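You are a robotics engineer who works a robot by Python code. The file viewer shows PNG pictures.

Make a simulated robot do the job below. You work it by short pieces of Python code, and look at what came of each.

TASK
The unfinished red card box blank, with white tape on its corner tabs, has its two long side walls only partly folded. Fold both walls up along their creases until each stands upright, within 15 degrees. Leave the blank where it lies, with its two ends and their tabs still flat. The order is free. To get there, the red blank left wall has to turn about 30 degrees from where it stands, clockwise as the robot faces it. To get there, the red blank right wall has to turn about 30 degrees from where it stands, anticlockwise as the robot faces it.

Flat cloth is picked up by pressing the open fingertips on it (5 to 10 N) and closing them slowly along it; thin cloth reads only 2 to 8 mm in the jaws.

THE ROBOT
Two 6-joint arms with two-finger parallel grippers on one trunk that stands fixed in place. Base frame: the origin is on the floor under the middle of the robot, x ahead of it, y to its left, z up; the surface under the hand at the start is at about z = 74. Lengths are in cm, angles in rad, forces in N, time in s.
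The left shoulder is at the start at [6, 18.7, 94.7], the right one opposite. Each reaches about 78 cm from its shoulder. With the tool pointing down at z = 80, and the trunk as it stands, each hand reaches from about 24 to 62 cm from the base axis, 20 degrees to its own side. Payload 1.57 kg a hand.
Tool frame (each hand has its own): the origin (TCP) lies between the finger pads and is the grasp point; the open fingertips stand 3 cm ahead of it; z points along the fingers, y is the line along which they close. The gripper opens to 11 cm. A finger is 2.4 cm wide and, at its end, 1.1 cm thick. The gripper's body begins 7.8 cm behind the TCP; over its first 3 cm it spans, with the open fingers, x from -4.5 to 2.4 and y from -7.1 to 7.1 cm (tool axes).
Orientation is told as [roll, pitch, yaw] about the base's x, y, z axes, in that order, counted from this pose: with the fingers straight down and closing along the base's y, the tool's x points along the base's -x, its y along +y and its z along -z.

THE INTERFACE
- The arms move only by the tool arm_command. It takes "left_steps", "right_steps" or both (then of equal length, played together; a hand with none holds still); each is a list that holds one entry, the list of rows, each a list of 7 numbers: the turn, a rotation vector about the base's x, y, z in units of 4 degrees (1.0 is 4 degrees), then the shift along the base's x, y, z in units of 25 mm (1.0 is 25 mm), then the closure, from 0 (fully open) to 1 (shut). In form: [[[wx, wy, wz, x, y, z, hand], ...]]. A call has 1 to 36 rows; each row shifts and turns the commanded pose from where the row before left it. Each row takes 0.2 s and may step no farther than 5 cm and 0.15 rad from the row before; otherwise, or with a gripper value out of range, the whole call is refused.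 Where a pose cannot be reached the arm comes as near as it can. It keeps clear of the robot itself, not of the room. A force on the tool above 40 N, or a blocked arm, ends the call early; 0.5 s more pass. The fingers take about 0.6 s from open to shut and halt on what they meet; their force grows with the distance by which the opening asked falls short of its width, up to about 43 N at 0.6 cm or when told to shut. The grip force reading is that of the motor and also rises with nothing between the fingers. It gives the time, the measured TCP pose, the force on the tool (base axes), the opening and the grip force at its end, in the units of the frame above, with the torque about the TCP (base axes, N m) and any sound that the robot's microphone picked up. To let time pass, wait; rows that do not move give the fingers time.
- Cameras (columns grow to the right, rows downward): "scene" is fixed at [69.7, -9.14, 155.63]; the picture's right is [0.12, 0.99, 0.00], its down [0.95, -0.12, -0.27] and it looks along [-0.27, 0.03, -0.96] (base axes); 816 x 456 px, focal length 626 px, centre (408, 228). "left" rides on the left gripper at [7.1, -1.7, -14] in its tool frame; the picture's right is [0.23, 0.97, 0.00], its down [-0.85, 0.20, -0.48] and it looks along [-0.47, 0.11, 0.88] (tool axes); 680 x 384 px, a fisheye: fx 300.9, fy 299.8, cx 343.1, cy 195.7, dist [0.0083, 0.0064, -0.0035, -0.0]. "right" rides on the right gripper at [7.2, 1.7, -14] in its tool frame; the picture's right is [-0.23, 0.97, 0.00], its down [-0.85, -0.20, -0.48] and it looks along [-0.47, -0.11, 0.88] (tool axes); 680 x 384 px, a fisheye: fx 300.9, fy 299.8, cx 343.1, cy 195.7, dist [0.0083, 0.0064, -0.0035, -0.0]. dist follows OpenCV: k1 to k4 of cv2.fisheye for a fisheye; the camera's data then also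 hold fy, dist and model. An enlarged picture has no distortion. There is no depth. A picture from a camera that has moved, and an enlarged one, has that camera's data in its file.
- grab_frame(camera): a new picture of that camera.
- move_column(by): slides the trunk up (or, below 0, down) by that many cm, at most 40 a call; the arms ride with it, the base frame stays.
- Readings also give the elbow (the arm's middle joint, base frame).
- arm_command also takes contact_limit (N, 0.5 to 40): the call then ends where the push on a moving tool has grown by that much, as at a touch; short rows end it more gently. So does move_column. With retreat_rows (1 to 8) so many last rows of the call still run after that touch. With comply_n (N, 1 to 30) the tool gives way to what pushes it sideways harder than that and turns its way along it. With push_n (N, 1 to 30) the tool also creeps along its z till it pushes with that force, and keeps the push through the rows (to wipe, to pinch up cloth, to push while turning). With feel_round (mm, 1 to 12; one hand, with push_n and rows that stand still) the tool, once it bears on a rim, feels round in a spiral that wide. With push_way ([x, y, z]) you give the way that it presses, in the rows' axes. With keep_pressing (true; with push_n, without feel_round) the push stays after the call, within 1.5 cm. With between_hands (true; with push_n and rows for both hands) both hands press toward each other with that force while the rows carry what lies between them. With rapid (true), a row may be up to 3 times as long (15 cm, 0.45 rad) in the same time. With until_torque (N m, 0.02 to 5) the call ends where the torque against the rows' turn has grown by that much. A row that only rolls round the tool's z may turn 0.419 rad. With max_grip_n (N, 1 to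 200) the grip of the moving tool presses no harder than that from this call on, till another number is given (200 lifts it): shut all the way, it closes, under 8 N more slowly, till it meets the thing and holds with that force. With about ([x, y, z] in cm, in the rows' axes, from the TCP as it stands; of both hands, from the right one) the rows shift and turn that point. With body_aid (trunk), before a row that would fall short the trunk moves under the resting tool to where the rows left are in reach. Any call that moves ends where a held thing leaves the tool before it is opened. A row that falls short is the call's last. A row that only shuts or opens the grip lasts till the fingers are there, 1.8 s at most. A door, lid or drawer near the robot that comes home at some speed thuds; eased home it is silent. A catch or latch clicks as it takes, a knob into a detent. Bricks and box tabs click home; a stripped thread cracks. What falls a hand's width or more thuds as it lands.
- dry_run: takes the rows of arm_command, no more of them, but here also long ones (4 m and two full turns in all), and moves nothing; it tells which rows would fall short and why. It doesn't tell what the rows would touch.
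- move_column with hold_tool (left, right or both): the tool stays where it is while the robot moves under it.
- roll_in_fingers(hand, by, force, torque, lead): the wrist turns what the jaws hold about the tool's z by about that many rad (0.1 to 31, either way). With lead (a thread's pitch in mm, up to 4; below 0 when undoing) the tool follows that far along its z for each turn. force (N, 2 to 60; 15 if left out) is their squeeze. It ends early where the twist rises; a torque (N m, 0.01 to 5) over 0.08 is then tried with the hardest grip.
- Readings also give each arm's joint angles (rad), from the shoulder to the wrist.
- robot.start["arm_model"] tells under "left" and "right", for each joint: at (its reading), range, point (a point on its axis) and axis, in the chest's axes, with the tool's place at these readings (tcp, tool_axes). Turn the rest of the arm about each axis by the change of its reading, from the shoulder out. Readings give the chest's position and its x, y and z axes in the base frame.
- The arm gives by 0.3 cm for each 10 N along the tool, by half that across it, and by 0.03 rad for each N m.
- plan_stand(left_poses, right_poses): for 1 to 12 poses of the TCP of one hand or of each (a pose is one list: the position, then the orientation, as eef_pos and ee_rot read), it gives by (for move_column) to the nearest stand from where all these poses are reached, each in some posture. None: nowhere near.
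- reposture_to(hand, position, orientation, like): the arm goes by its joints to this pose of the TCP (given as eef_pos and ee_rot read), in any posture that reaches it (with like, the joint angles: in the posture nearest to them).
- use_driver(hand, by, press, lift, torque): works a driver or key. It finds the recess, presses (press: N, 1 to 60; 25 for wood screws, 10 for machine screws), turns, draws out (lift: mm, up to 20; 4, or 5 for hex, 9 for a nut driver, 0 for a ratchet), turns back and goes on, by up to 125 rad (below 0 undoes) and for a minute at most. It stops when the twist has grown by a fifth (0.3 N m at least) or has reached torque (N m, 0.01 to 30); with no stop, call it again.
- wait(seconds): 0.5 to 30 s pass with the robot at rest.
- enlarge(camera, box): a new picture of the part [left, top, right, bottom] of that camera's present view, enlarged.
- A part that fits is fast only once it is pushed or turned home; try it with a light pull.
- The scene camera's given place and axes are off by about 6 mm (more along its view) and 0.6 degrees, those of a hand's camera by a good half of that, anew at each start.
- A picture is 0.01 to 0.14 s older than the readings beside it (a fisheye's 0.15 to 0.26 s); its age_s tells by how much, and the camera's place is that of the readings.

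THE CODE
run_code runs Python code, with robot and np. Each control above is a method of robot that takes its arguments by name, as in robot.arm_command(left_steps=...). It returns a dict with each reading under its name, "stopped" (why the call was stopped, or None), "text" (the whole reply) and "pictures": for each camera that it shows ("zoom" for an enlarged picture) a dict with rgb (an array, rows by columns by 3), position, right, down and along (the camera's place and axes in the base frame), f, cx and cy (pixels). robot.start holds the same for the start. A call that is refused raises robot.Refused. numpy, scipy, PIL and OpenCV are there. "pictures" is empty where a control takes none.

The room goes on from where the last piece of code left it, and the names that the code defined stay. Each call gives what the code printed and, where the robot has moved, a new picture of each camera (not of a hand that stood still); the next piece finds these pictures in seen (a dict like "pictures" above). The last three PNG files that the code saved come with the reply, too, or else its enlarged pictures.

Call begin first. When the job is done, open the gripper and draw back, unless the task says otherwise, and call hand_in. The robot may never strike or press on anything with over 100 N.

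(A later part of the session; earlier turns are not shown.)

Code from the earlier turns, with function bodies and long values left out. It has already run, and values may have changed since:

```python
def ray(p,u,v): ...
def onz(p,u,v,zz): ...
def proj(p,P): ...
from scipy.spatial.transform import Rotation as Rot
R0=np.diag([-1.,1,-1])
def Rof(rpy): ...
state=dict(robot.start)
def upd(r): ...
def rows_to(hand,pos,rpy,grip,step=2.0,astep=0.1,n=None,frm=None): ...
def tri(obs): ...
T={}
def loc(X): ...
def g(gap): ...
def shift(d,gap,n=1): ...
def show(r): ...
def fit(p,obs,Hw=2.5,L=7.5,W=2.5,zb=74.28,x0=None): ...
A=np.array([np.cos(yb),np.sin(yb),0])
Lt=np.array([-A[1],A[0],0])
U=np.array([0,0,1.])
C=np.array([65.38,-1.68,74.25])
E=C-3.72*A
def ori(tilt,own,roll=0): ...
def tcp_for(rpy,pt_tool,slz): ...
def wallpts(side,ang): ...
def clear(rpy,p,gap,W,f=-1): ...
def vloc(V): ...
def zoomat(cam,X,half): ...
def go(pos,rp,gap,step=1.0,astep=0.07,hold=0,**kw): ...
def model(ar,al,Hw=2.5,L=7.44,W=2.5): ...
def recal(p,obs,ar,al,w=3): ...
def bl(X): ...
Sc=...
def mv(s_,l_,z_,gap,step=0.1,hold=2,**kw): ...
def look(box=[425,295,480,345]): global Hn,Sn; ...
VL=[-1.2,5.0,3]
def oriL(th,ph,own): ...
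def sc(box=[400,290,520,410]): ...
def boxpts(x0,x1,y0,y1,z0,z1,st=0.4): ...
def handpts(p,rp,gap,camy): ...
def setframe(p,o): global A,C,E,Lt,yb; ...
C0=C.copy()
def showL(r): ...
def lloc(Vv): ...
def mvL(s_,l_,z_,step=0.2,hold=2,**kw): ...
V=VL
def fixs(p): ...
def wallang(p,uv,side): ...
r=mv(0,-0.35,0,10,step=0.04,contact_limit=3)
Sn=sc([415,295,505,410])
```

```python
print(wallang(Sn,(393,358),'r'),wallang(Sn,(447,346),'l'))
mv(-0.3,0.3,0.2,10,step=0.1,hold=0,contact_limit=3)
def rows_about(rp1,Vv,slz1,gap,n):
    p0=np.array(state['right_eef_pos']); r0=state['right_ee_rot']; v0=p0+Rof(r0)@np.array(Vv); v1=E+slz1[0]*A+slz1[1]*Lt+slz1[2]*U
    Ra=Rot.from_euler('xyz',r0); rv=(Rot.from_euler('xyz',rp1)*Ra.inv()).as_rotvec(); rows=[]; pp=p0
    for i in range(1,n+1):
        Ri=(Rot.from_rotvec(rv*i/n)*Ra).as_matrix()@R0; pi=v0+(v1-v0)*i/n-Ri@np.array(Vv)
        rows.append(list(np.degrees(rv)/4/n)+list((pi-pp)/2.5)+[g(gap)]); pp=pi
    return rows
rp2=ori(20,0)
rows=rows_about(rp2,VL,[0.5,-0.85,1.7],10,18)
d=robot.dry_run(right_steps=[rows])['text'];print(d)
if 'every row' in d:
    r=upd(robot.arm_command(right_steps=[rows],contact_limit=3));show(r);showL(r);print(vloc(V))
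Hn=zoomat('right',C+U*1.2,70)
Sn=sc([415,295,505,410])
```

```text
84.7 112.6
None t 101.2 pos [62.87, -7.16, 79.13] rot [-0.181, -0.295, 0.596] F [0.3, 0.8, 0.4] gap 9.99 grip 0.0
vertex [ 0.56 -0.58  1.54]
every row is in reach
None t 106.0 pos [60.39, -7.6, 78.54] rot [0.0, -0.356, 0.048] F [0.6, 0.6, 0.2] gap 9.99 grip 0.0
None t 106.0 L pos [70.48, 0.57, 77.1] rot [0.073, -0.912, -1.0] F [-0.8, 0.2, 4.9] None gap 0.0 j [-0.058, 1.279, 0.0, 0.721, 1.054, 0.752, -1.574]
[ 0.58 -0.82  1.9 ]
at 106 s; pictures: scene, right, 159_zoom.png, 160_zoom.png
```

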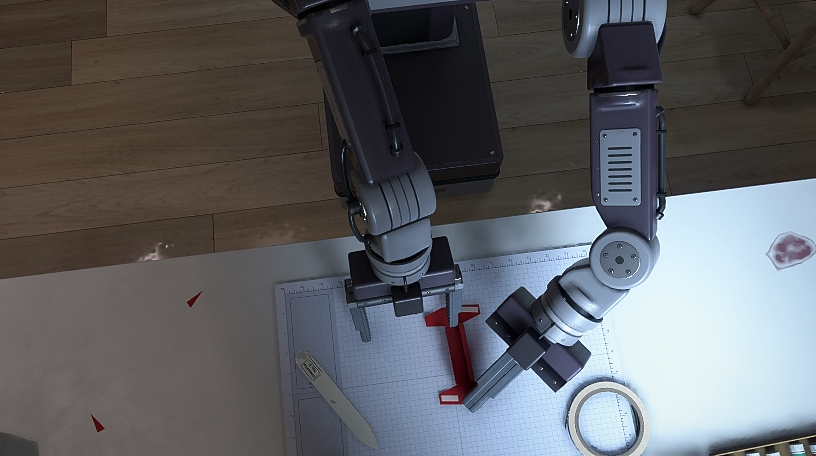

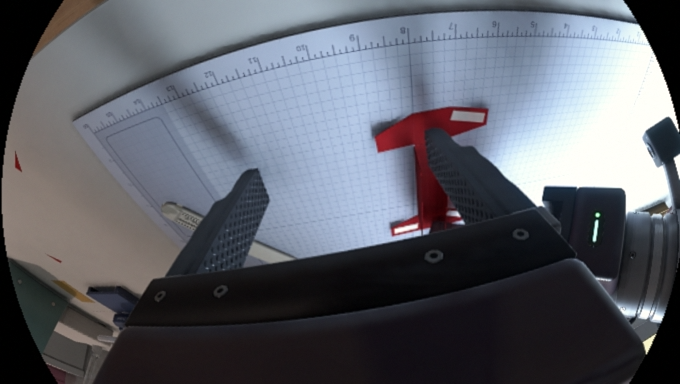

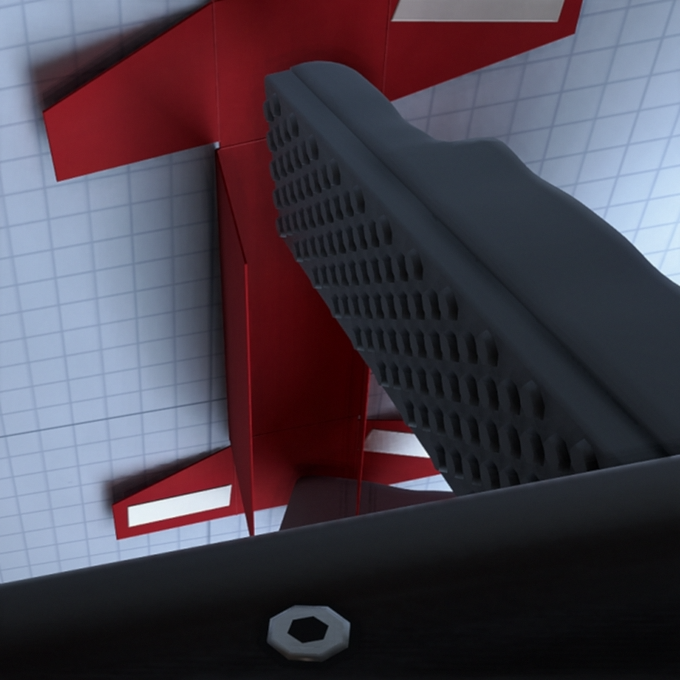

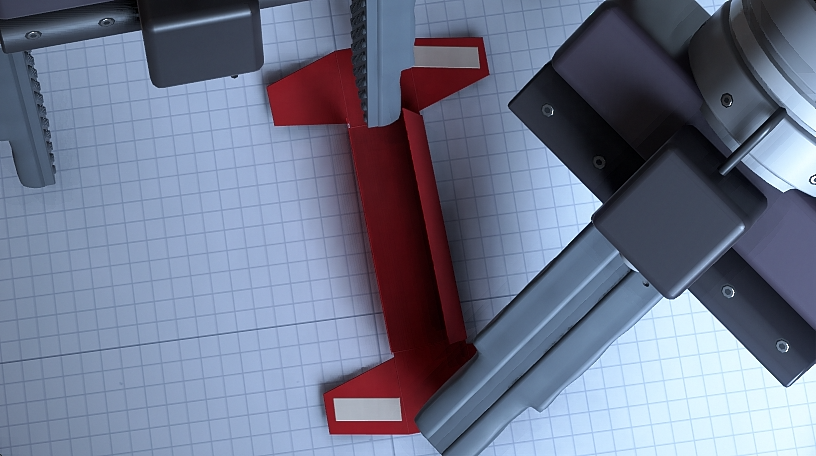

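```python
mv(0.8,-0.05,-0.15,10,step=0.1,hold=0,contact_limit=3)
r=mv(0,0.6,0,10,step=0.04,contact_limit=3);showL(r)
Hn=zoomat('right',C+U*1.2,70)
Sn=sc([415,295,505,410])
```

```text
None t 108.2 pos [61.35, -7.65, 78.14] rot [0.0, -0.356, 0.048] F [-0.9, 0.0, 0.5] gap 9.99 grip 0.0
vertex [ 1.53 -0.91  1.5 ]
None t 111.8 pos [61.22, -7.13, 78.39] rot [-0.001, -0.359, 0.046] F [-0.1, 0.3, 0.0] gap 9.99 grip 0.0
vertex [ 1.45 -0.39  1.75]
None t 111.8 L pos [70.48, 0.57, 77.1] rot [0.073, -0.912, -1.0] F [-0.1, 0.2, 5.6] [-0.08, 0.21, 5.55] gap 0.0 j [-0.058, 1.279, 0.0, 0.721, 1.054, 0.752, -1.574]
at 112 s; pictures: scene, right, 165_zoom.png, 166_zoom.png
```

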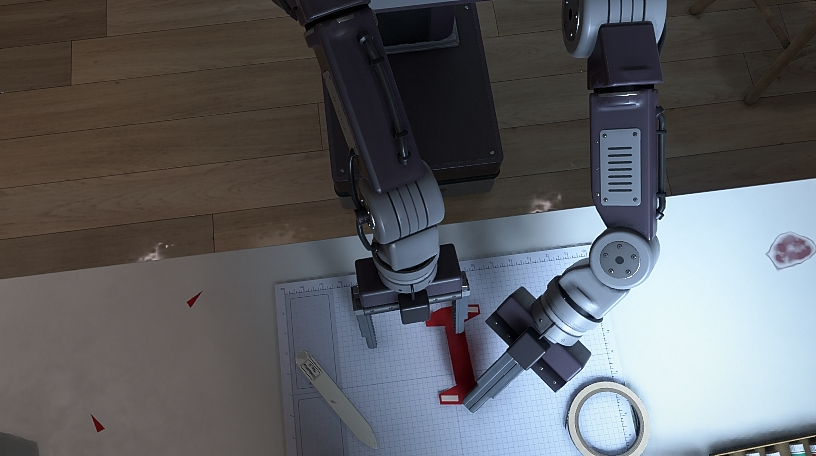

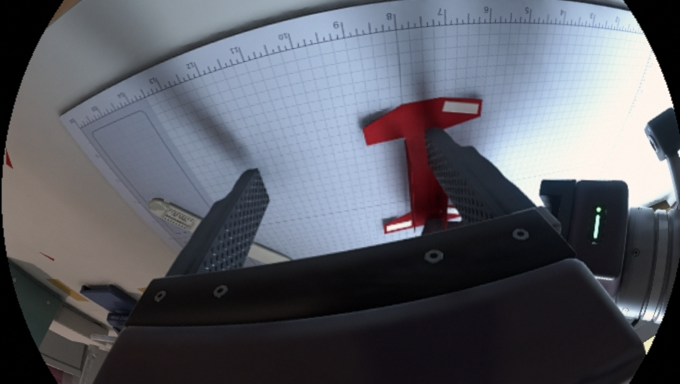

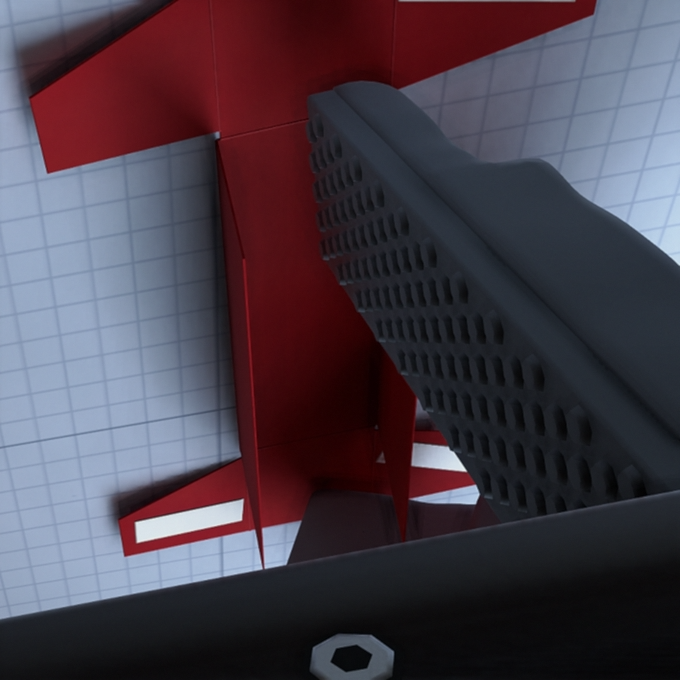

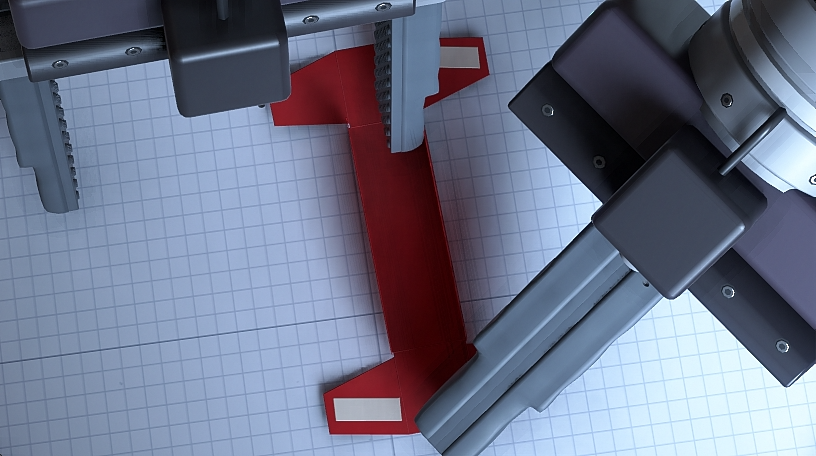

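```python
print(wallang(Sn,(465,343),'l'),wallang(Sn,(393,358),'r'))
r=mv(0,0.25,0,10,step=0.025,contact_limit=3);showL(r)
Hn=zoomat('right',C+U*1.2,70)
Sn=sc([415,295,505,410])
```

```text
99.0 84.7
None t 114.4 pos [61.32, -6.81, 78.3] rot [-0.001, -0.359, 0.046] F [-0.7, -0.1, -0.1] gap 9.99 grip 0.1
vertex [ 1.56 -0.08  1.66]
None t 114.4 L pos [70.48, 0.57, 77.1] rot [0.073, -0.912, -1.0] F [-0.3, 0.2, 5.3] [-0.07, 0.0, 5.18] gap 0.0 j [-0.058, 1.279, 0.0, 0.721, 1.054, 0.752, -1.574]
at 114 s; pictures: scene, 170_zoom.png, 171_zoom.png
```

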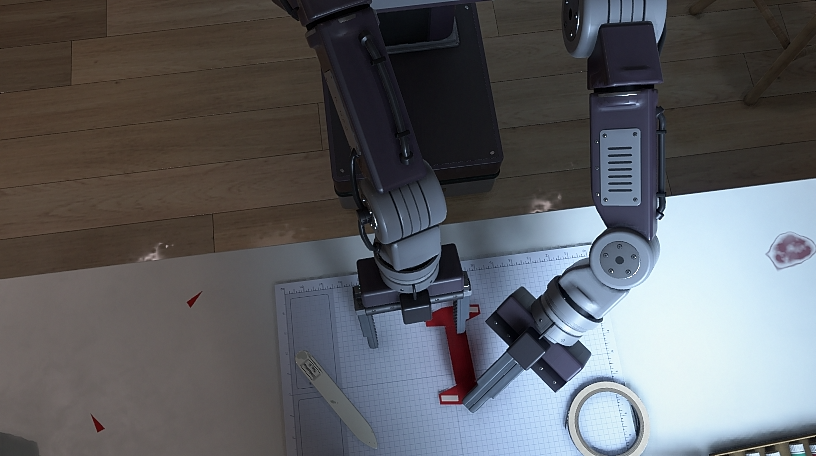

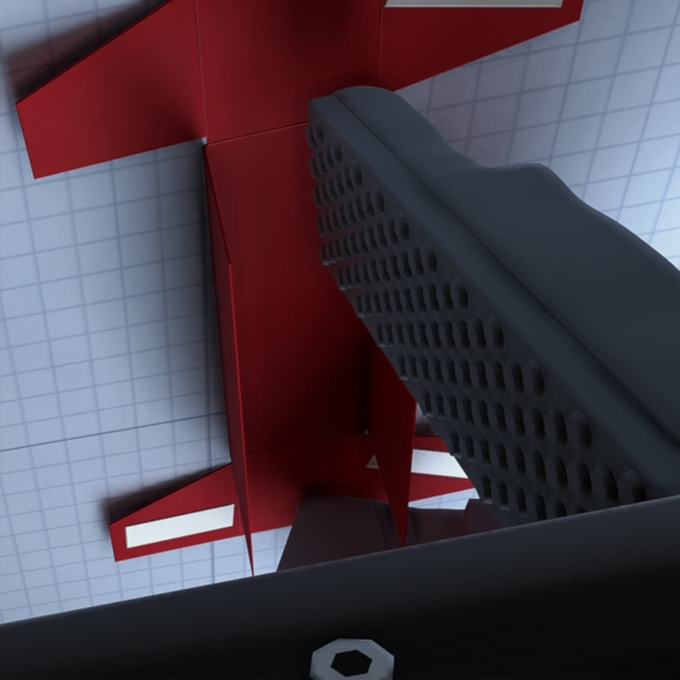

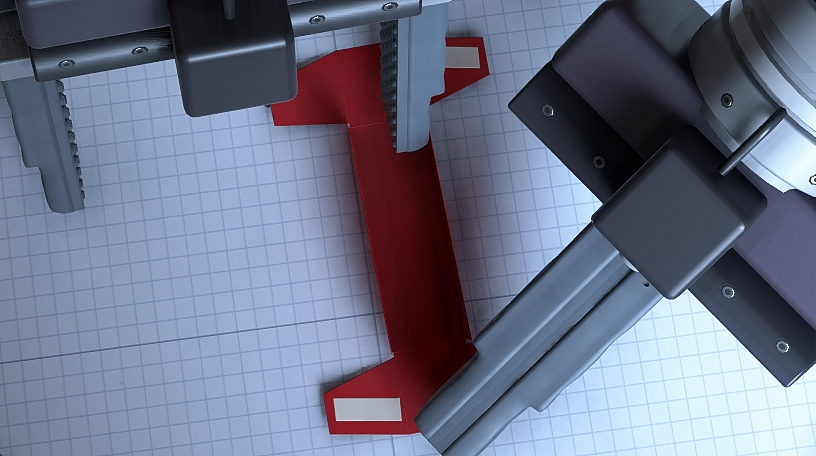

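```python
print(wallang(Sn,(471,342),'l'))
mv(0,-0.45,0,10,step=0.1,hold=0,contact_limit=3)
mv(-1.5,0,4.0,10,step=0.4,hold=0,contact_limit=3)
r=go([54.5,-3.7,85],ori(30,0),10,step=1.0)
showL(r)
Hn=zoomat('right',C+U*1.2,62)
Sn=sc([415,295,505,410])
```

```text
94.6
None t 115.7 pos [61.35, -7.27, 78.26] rot [-0.001, -0.359, 0.048] F [-0.3, 0.4, 0.1] gap 9.99 grip 0.0
vertex [ 1.56 -0.53  1.62]
None t 118.4 pos [59.72, -7.45, 82.26] rot [0.0, -0.359, 0.048] F [-1.2, -0.4, 0.2] gap 9.99 grip 0.1
vertex [-0.08 -0.63  5.62]
None t 120.3 pos [54.48, -3.51, 85.03] rot [0.004, -0.522, 0.044] F [0.6, -0.3, 0.3] gap 9.99 grip 0.1
None t 120.3 L pos [70.59, 0.66, 77.18] rot [0.071, -0.911, -1.0] F [-0.6, -0.4, 5.9] None gap 0.0 j [-0.058, 1.281, 0.0, 0.717, 1.052, 0.754, -1.573]
at 120 s; pictures: scene, right, 178_zoom.png, 179_zoom.png
```

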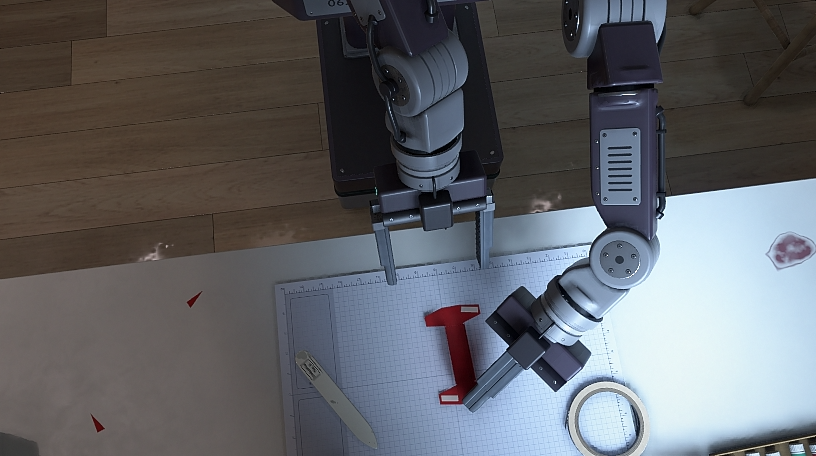

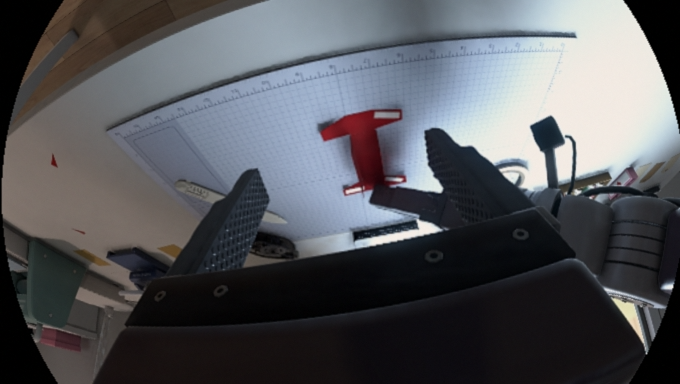

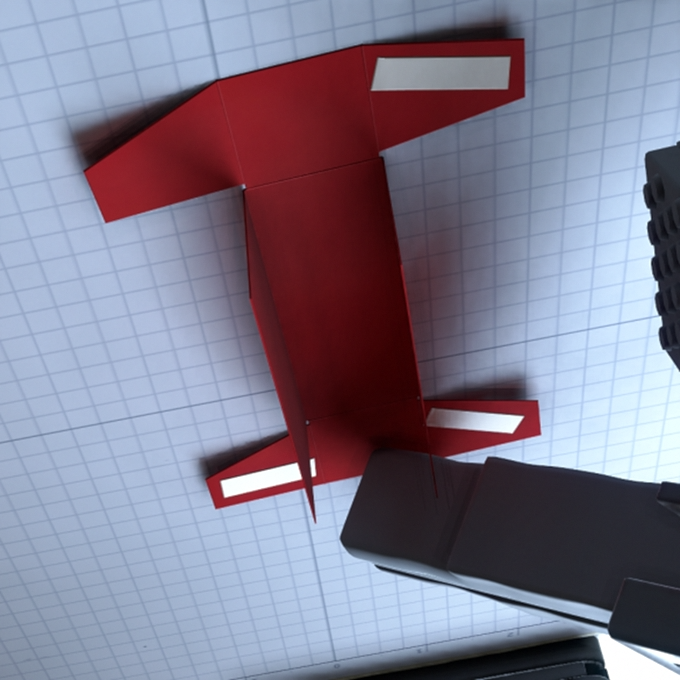

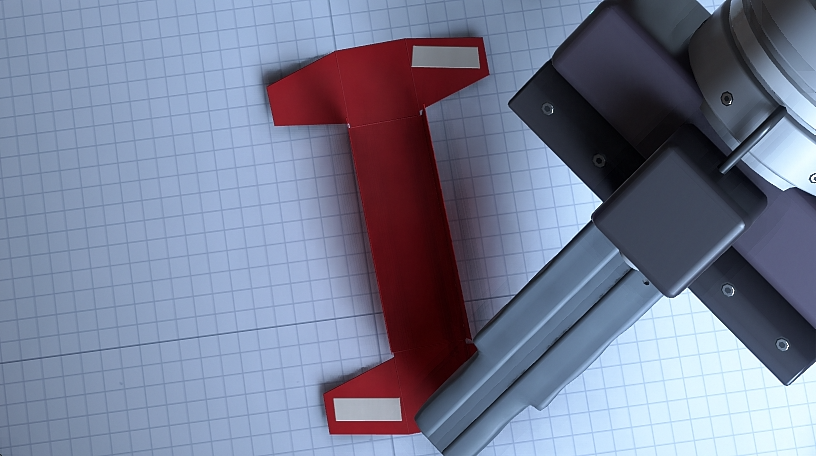

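```python
fit(Hn,{'b_nr':(245,189),'b_nl':(381,157),'b_fr':(307,421),'b_fl':(418,396),'wr_n':(250,297),'wr_f':(316,524),'wl_n':(401,264),'wl_f':(437,499)})
mvL(0.1,0.1,1.0,step=0.2,hold=0)
mvL(0.3,1.5,4.0,step=0.8,hold=0)
Hn=zoomat('right',C+U*1.2,62)
Sn=sc([415,295,505,410])
```

```text
centre [65.34 -1.26 74.34] yaw 3.0 right wall 85.9 left wall 93.1 rms px 2.1
None t 121.8 L pos [70.52, 0.83, 77.83] rot [0.07, -0.91, -0.998] F [0.3, 0.3, 0.2] None gap 0.0 j [-0.054, 1.267, 0.0, 0.717, 1.04, 0.764, -1.557]
left low corner [9.   0.22 0.75]
None t 123.3 L pos [70.82, 2.29, 81.71] rot [0.068, -0.91, -0.995] F [0.3, -0.2, 0.8] None gap 0.0 j [-0.026, 1.206, 0.0, 0.686, 0.967, 0.834, -1.466]
left low corner [9.37 1.66 4.63]
at 123 s; pictures: scene, left, 184_zoom.png, 185_zoom.png
```

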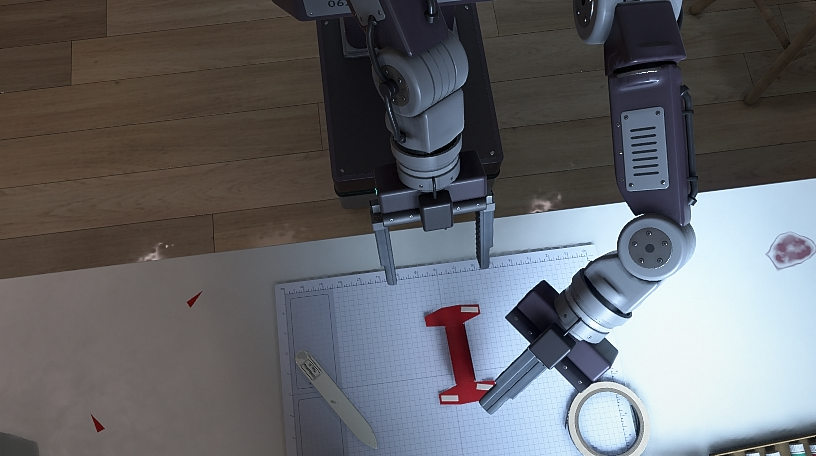

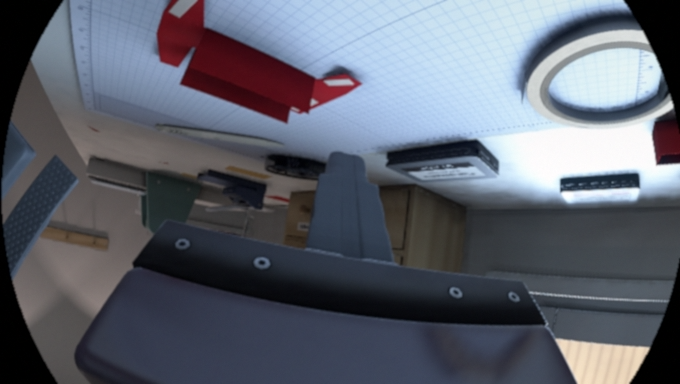

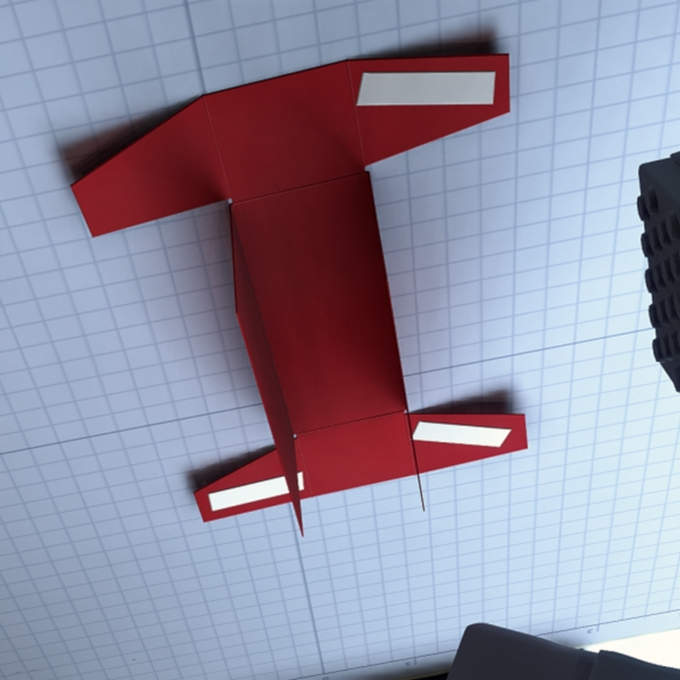

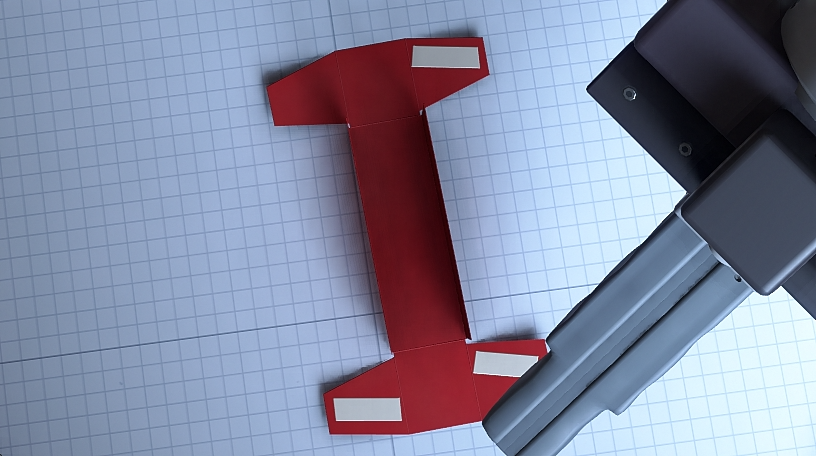

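```python
p0=np.array(state['left_eef_pos']); r0=state['left_ee_rot']
p1=p0+[-7,7,9]
rows=rows_to('left',p1,r0,1.0,step=1.5)+rows_to('left',[45,20,96],[0,0,0],0.0,step=1.5,astep=0.07,frm=(p1,r0))
d=robot.dry_run(left_steps=[rows])['text'];print(len(rows),d)
if 'every row' in d:
    r=upd(robot.arm_command(left_steps=[rows]));showL(r)
r=upd(robot.arm_command(right_steps=[shift([0,0,0],11)*2]));show(r)
r=upd(robot.wait(seconds=10))
Hn=zoomat('right',C+U*1.2,62)
Sn=sc([415,295,505,410])
```

```text
28 every row is in reach
None t 129.5 L pos [44.97, 19.9, 96.2] rot [0.001, 0.002, 0.0] F [1.2, 0.2, 0.0] None gap 10.99 j [0.026, 0.37, 0.0, 1.307, -0.002, 1.464, -0.026]
None t 130.2 pos [54.5, -3.67, 84.95] rot [0.003, -0.52, 0.044] F [0.2, -0.3, -0.9] gap 10.99 grip 0.0
at 140 s; pictures: scene, right, left, 192_zoom.png, 193_zoom.png
```

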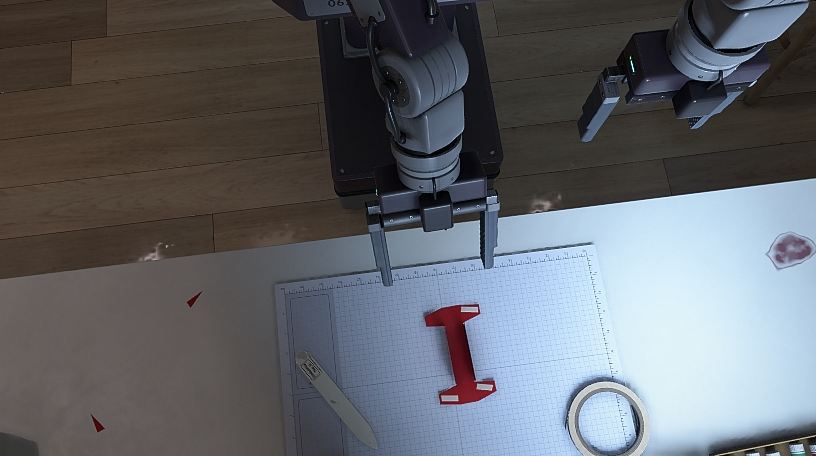

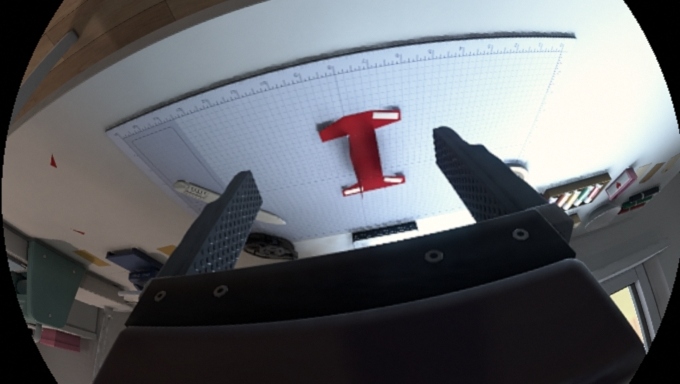

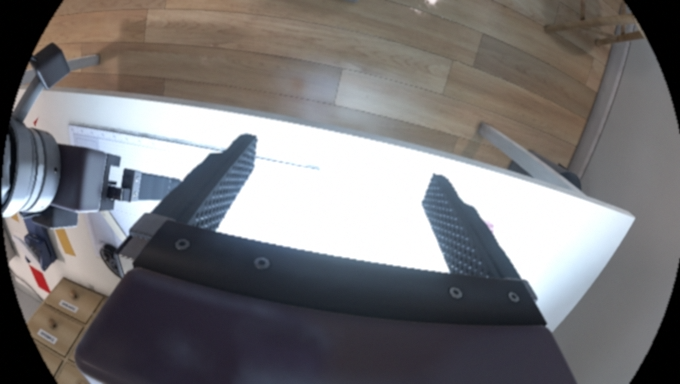

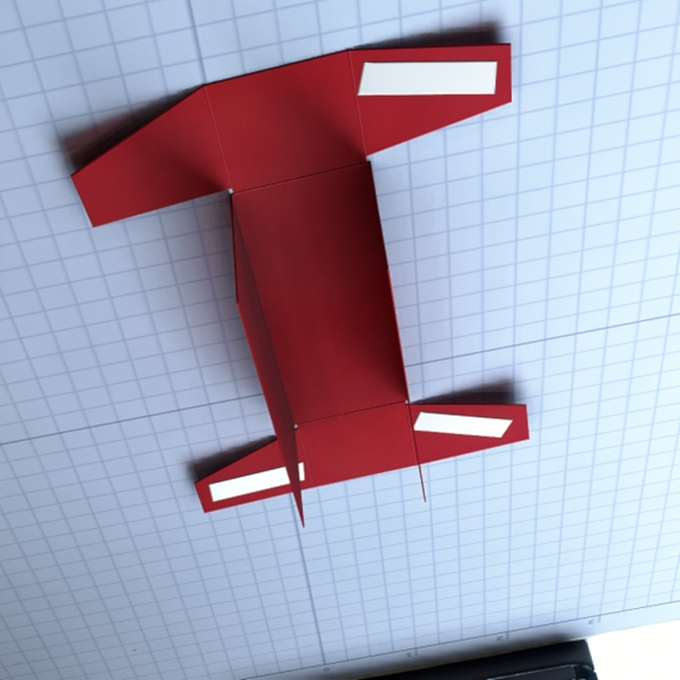

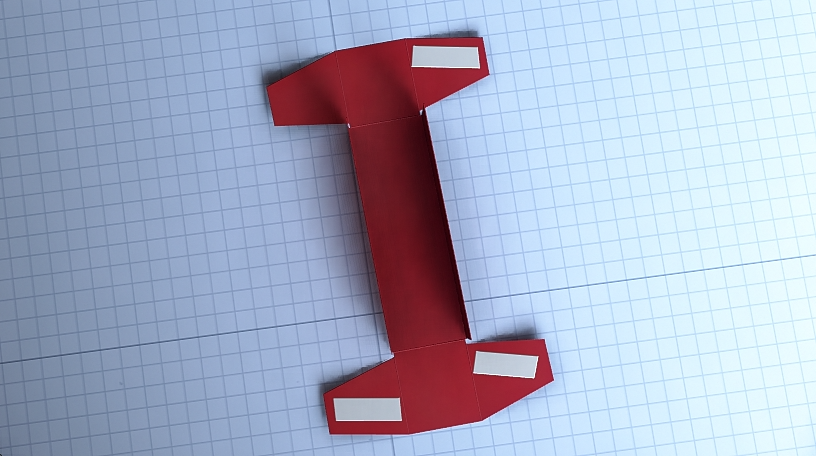

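```python
hf={'b_nr':(232,194),'b_nl':(368,161),'b_fr':(296,425),'b_fl':(407,400),'wr_n':(237,302),'wr_f':(304,528),'wl_n':(388,268),'wl_f':(425,502)}
fit(Hn,hf)
sf={'b_nr':(350,128),'b_nl':(422,115),'b_fr':(394,352),'b_fl':(466,339),'en_r':(336,51),'en_l':(406,39),'ef_r':(409,434),'ef_l':(481,421),'t_nl':(482,37),'t_nr':(267,87),'t_fr':(329,433),'t_fl':(553,380)}
hf.update({'en_r':(205,85),'en_l':(349,50),'ef_r':(313,487),'ef_l':(418,465),'t_nl':(511,43),'t_nr':(71,175),'t_fr':(205,513),'t_fl':(529,438)})
Tf={k:tri([(Sn,sf[k]),(Hn,hf[k])])[0] for k in sf}
zb_=np.mean([Tf[k][2] for k in sf if k[0]=='b']); z0_=np.mean([T[k][2] for k in sf if k[0]=='b'])
for k in sf:
    if k[0]!='b': print(k,'height now',round(Tf[k][2]-zb_,2),'at start',round(T[k][2]-z0_,2))
setframe(Sn,{k:v for k,v in sf.items() if k[0]=='b'}); print('moved',(C-C0).round(2))
r=go([48,-20,96],[0,0,0],11,step=1.5)
```

```text
centre [65.34 -1.47 74.41] yaw 2.9 right wall 85.7 left wall 93.0 rms px 1.9
en_r height now -0.04 at start 0.28
en_l height now -0.05 at start 0.3
ef_r height now 0.05 at start 0.25
ef_l height now 0.04 at start 0.23
t_nl height now 0.23 at start 0.54
t_nr height now 0.39 at start 0.51
t_fr height now 0.43 at start 0.52
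t_fl height now 0.49 at start 0.61
C [65.45 -1.57 74.25] yaw 2.93
moved [0.07 0.11 0.  ]
None t 143.6 pos [48.14, -19.98, 96.16] rot [0.004, 0.001, 0.005] F [0.5, 0.0, -0.1] gap 10.99 grip 0.0
at 144 s; pictures: scene, right
```

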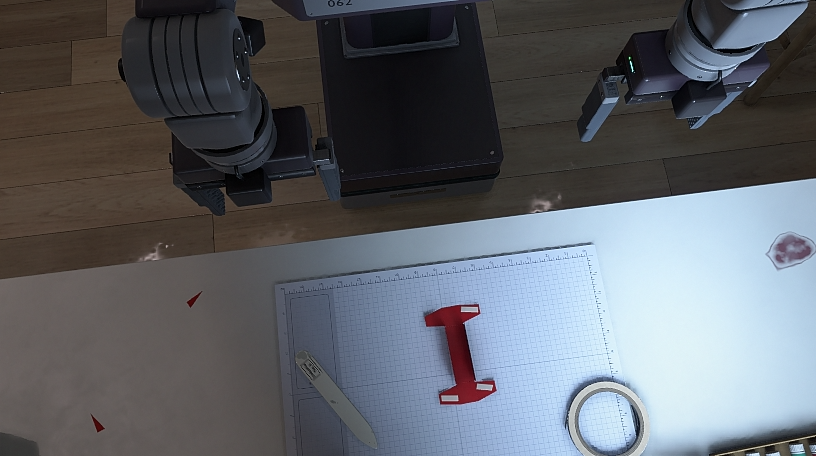

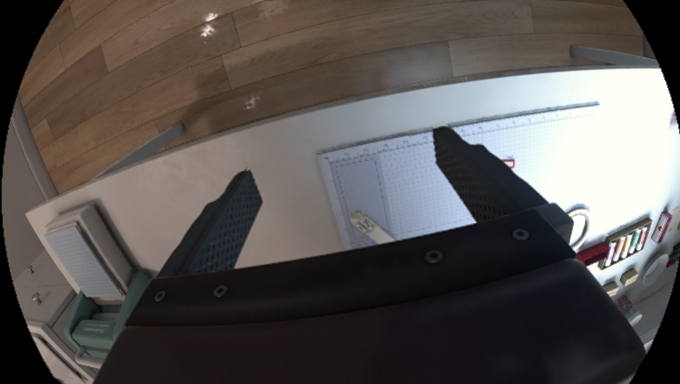

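Request:
hand_in()

```text
Handed in.
```

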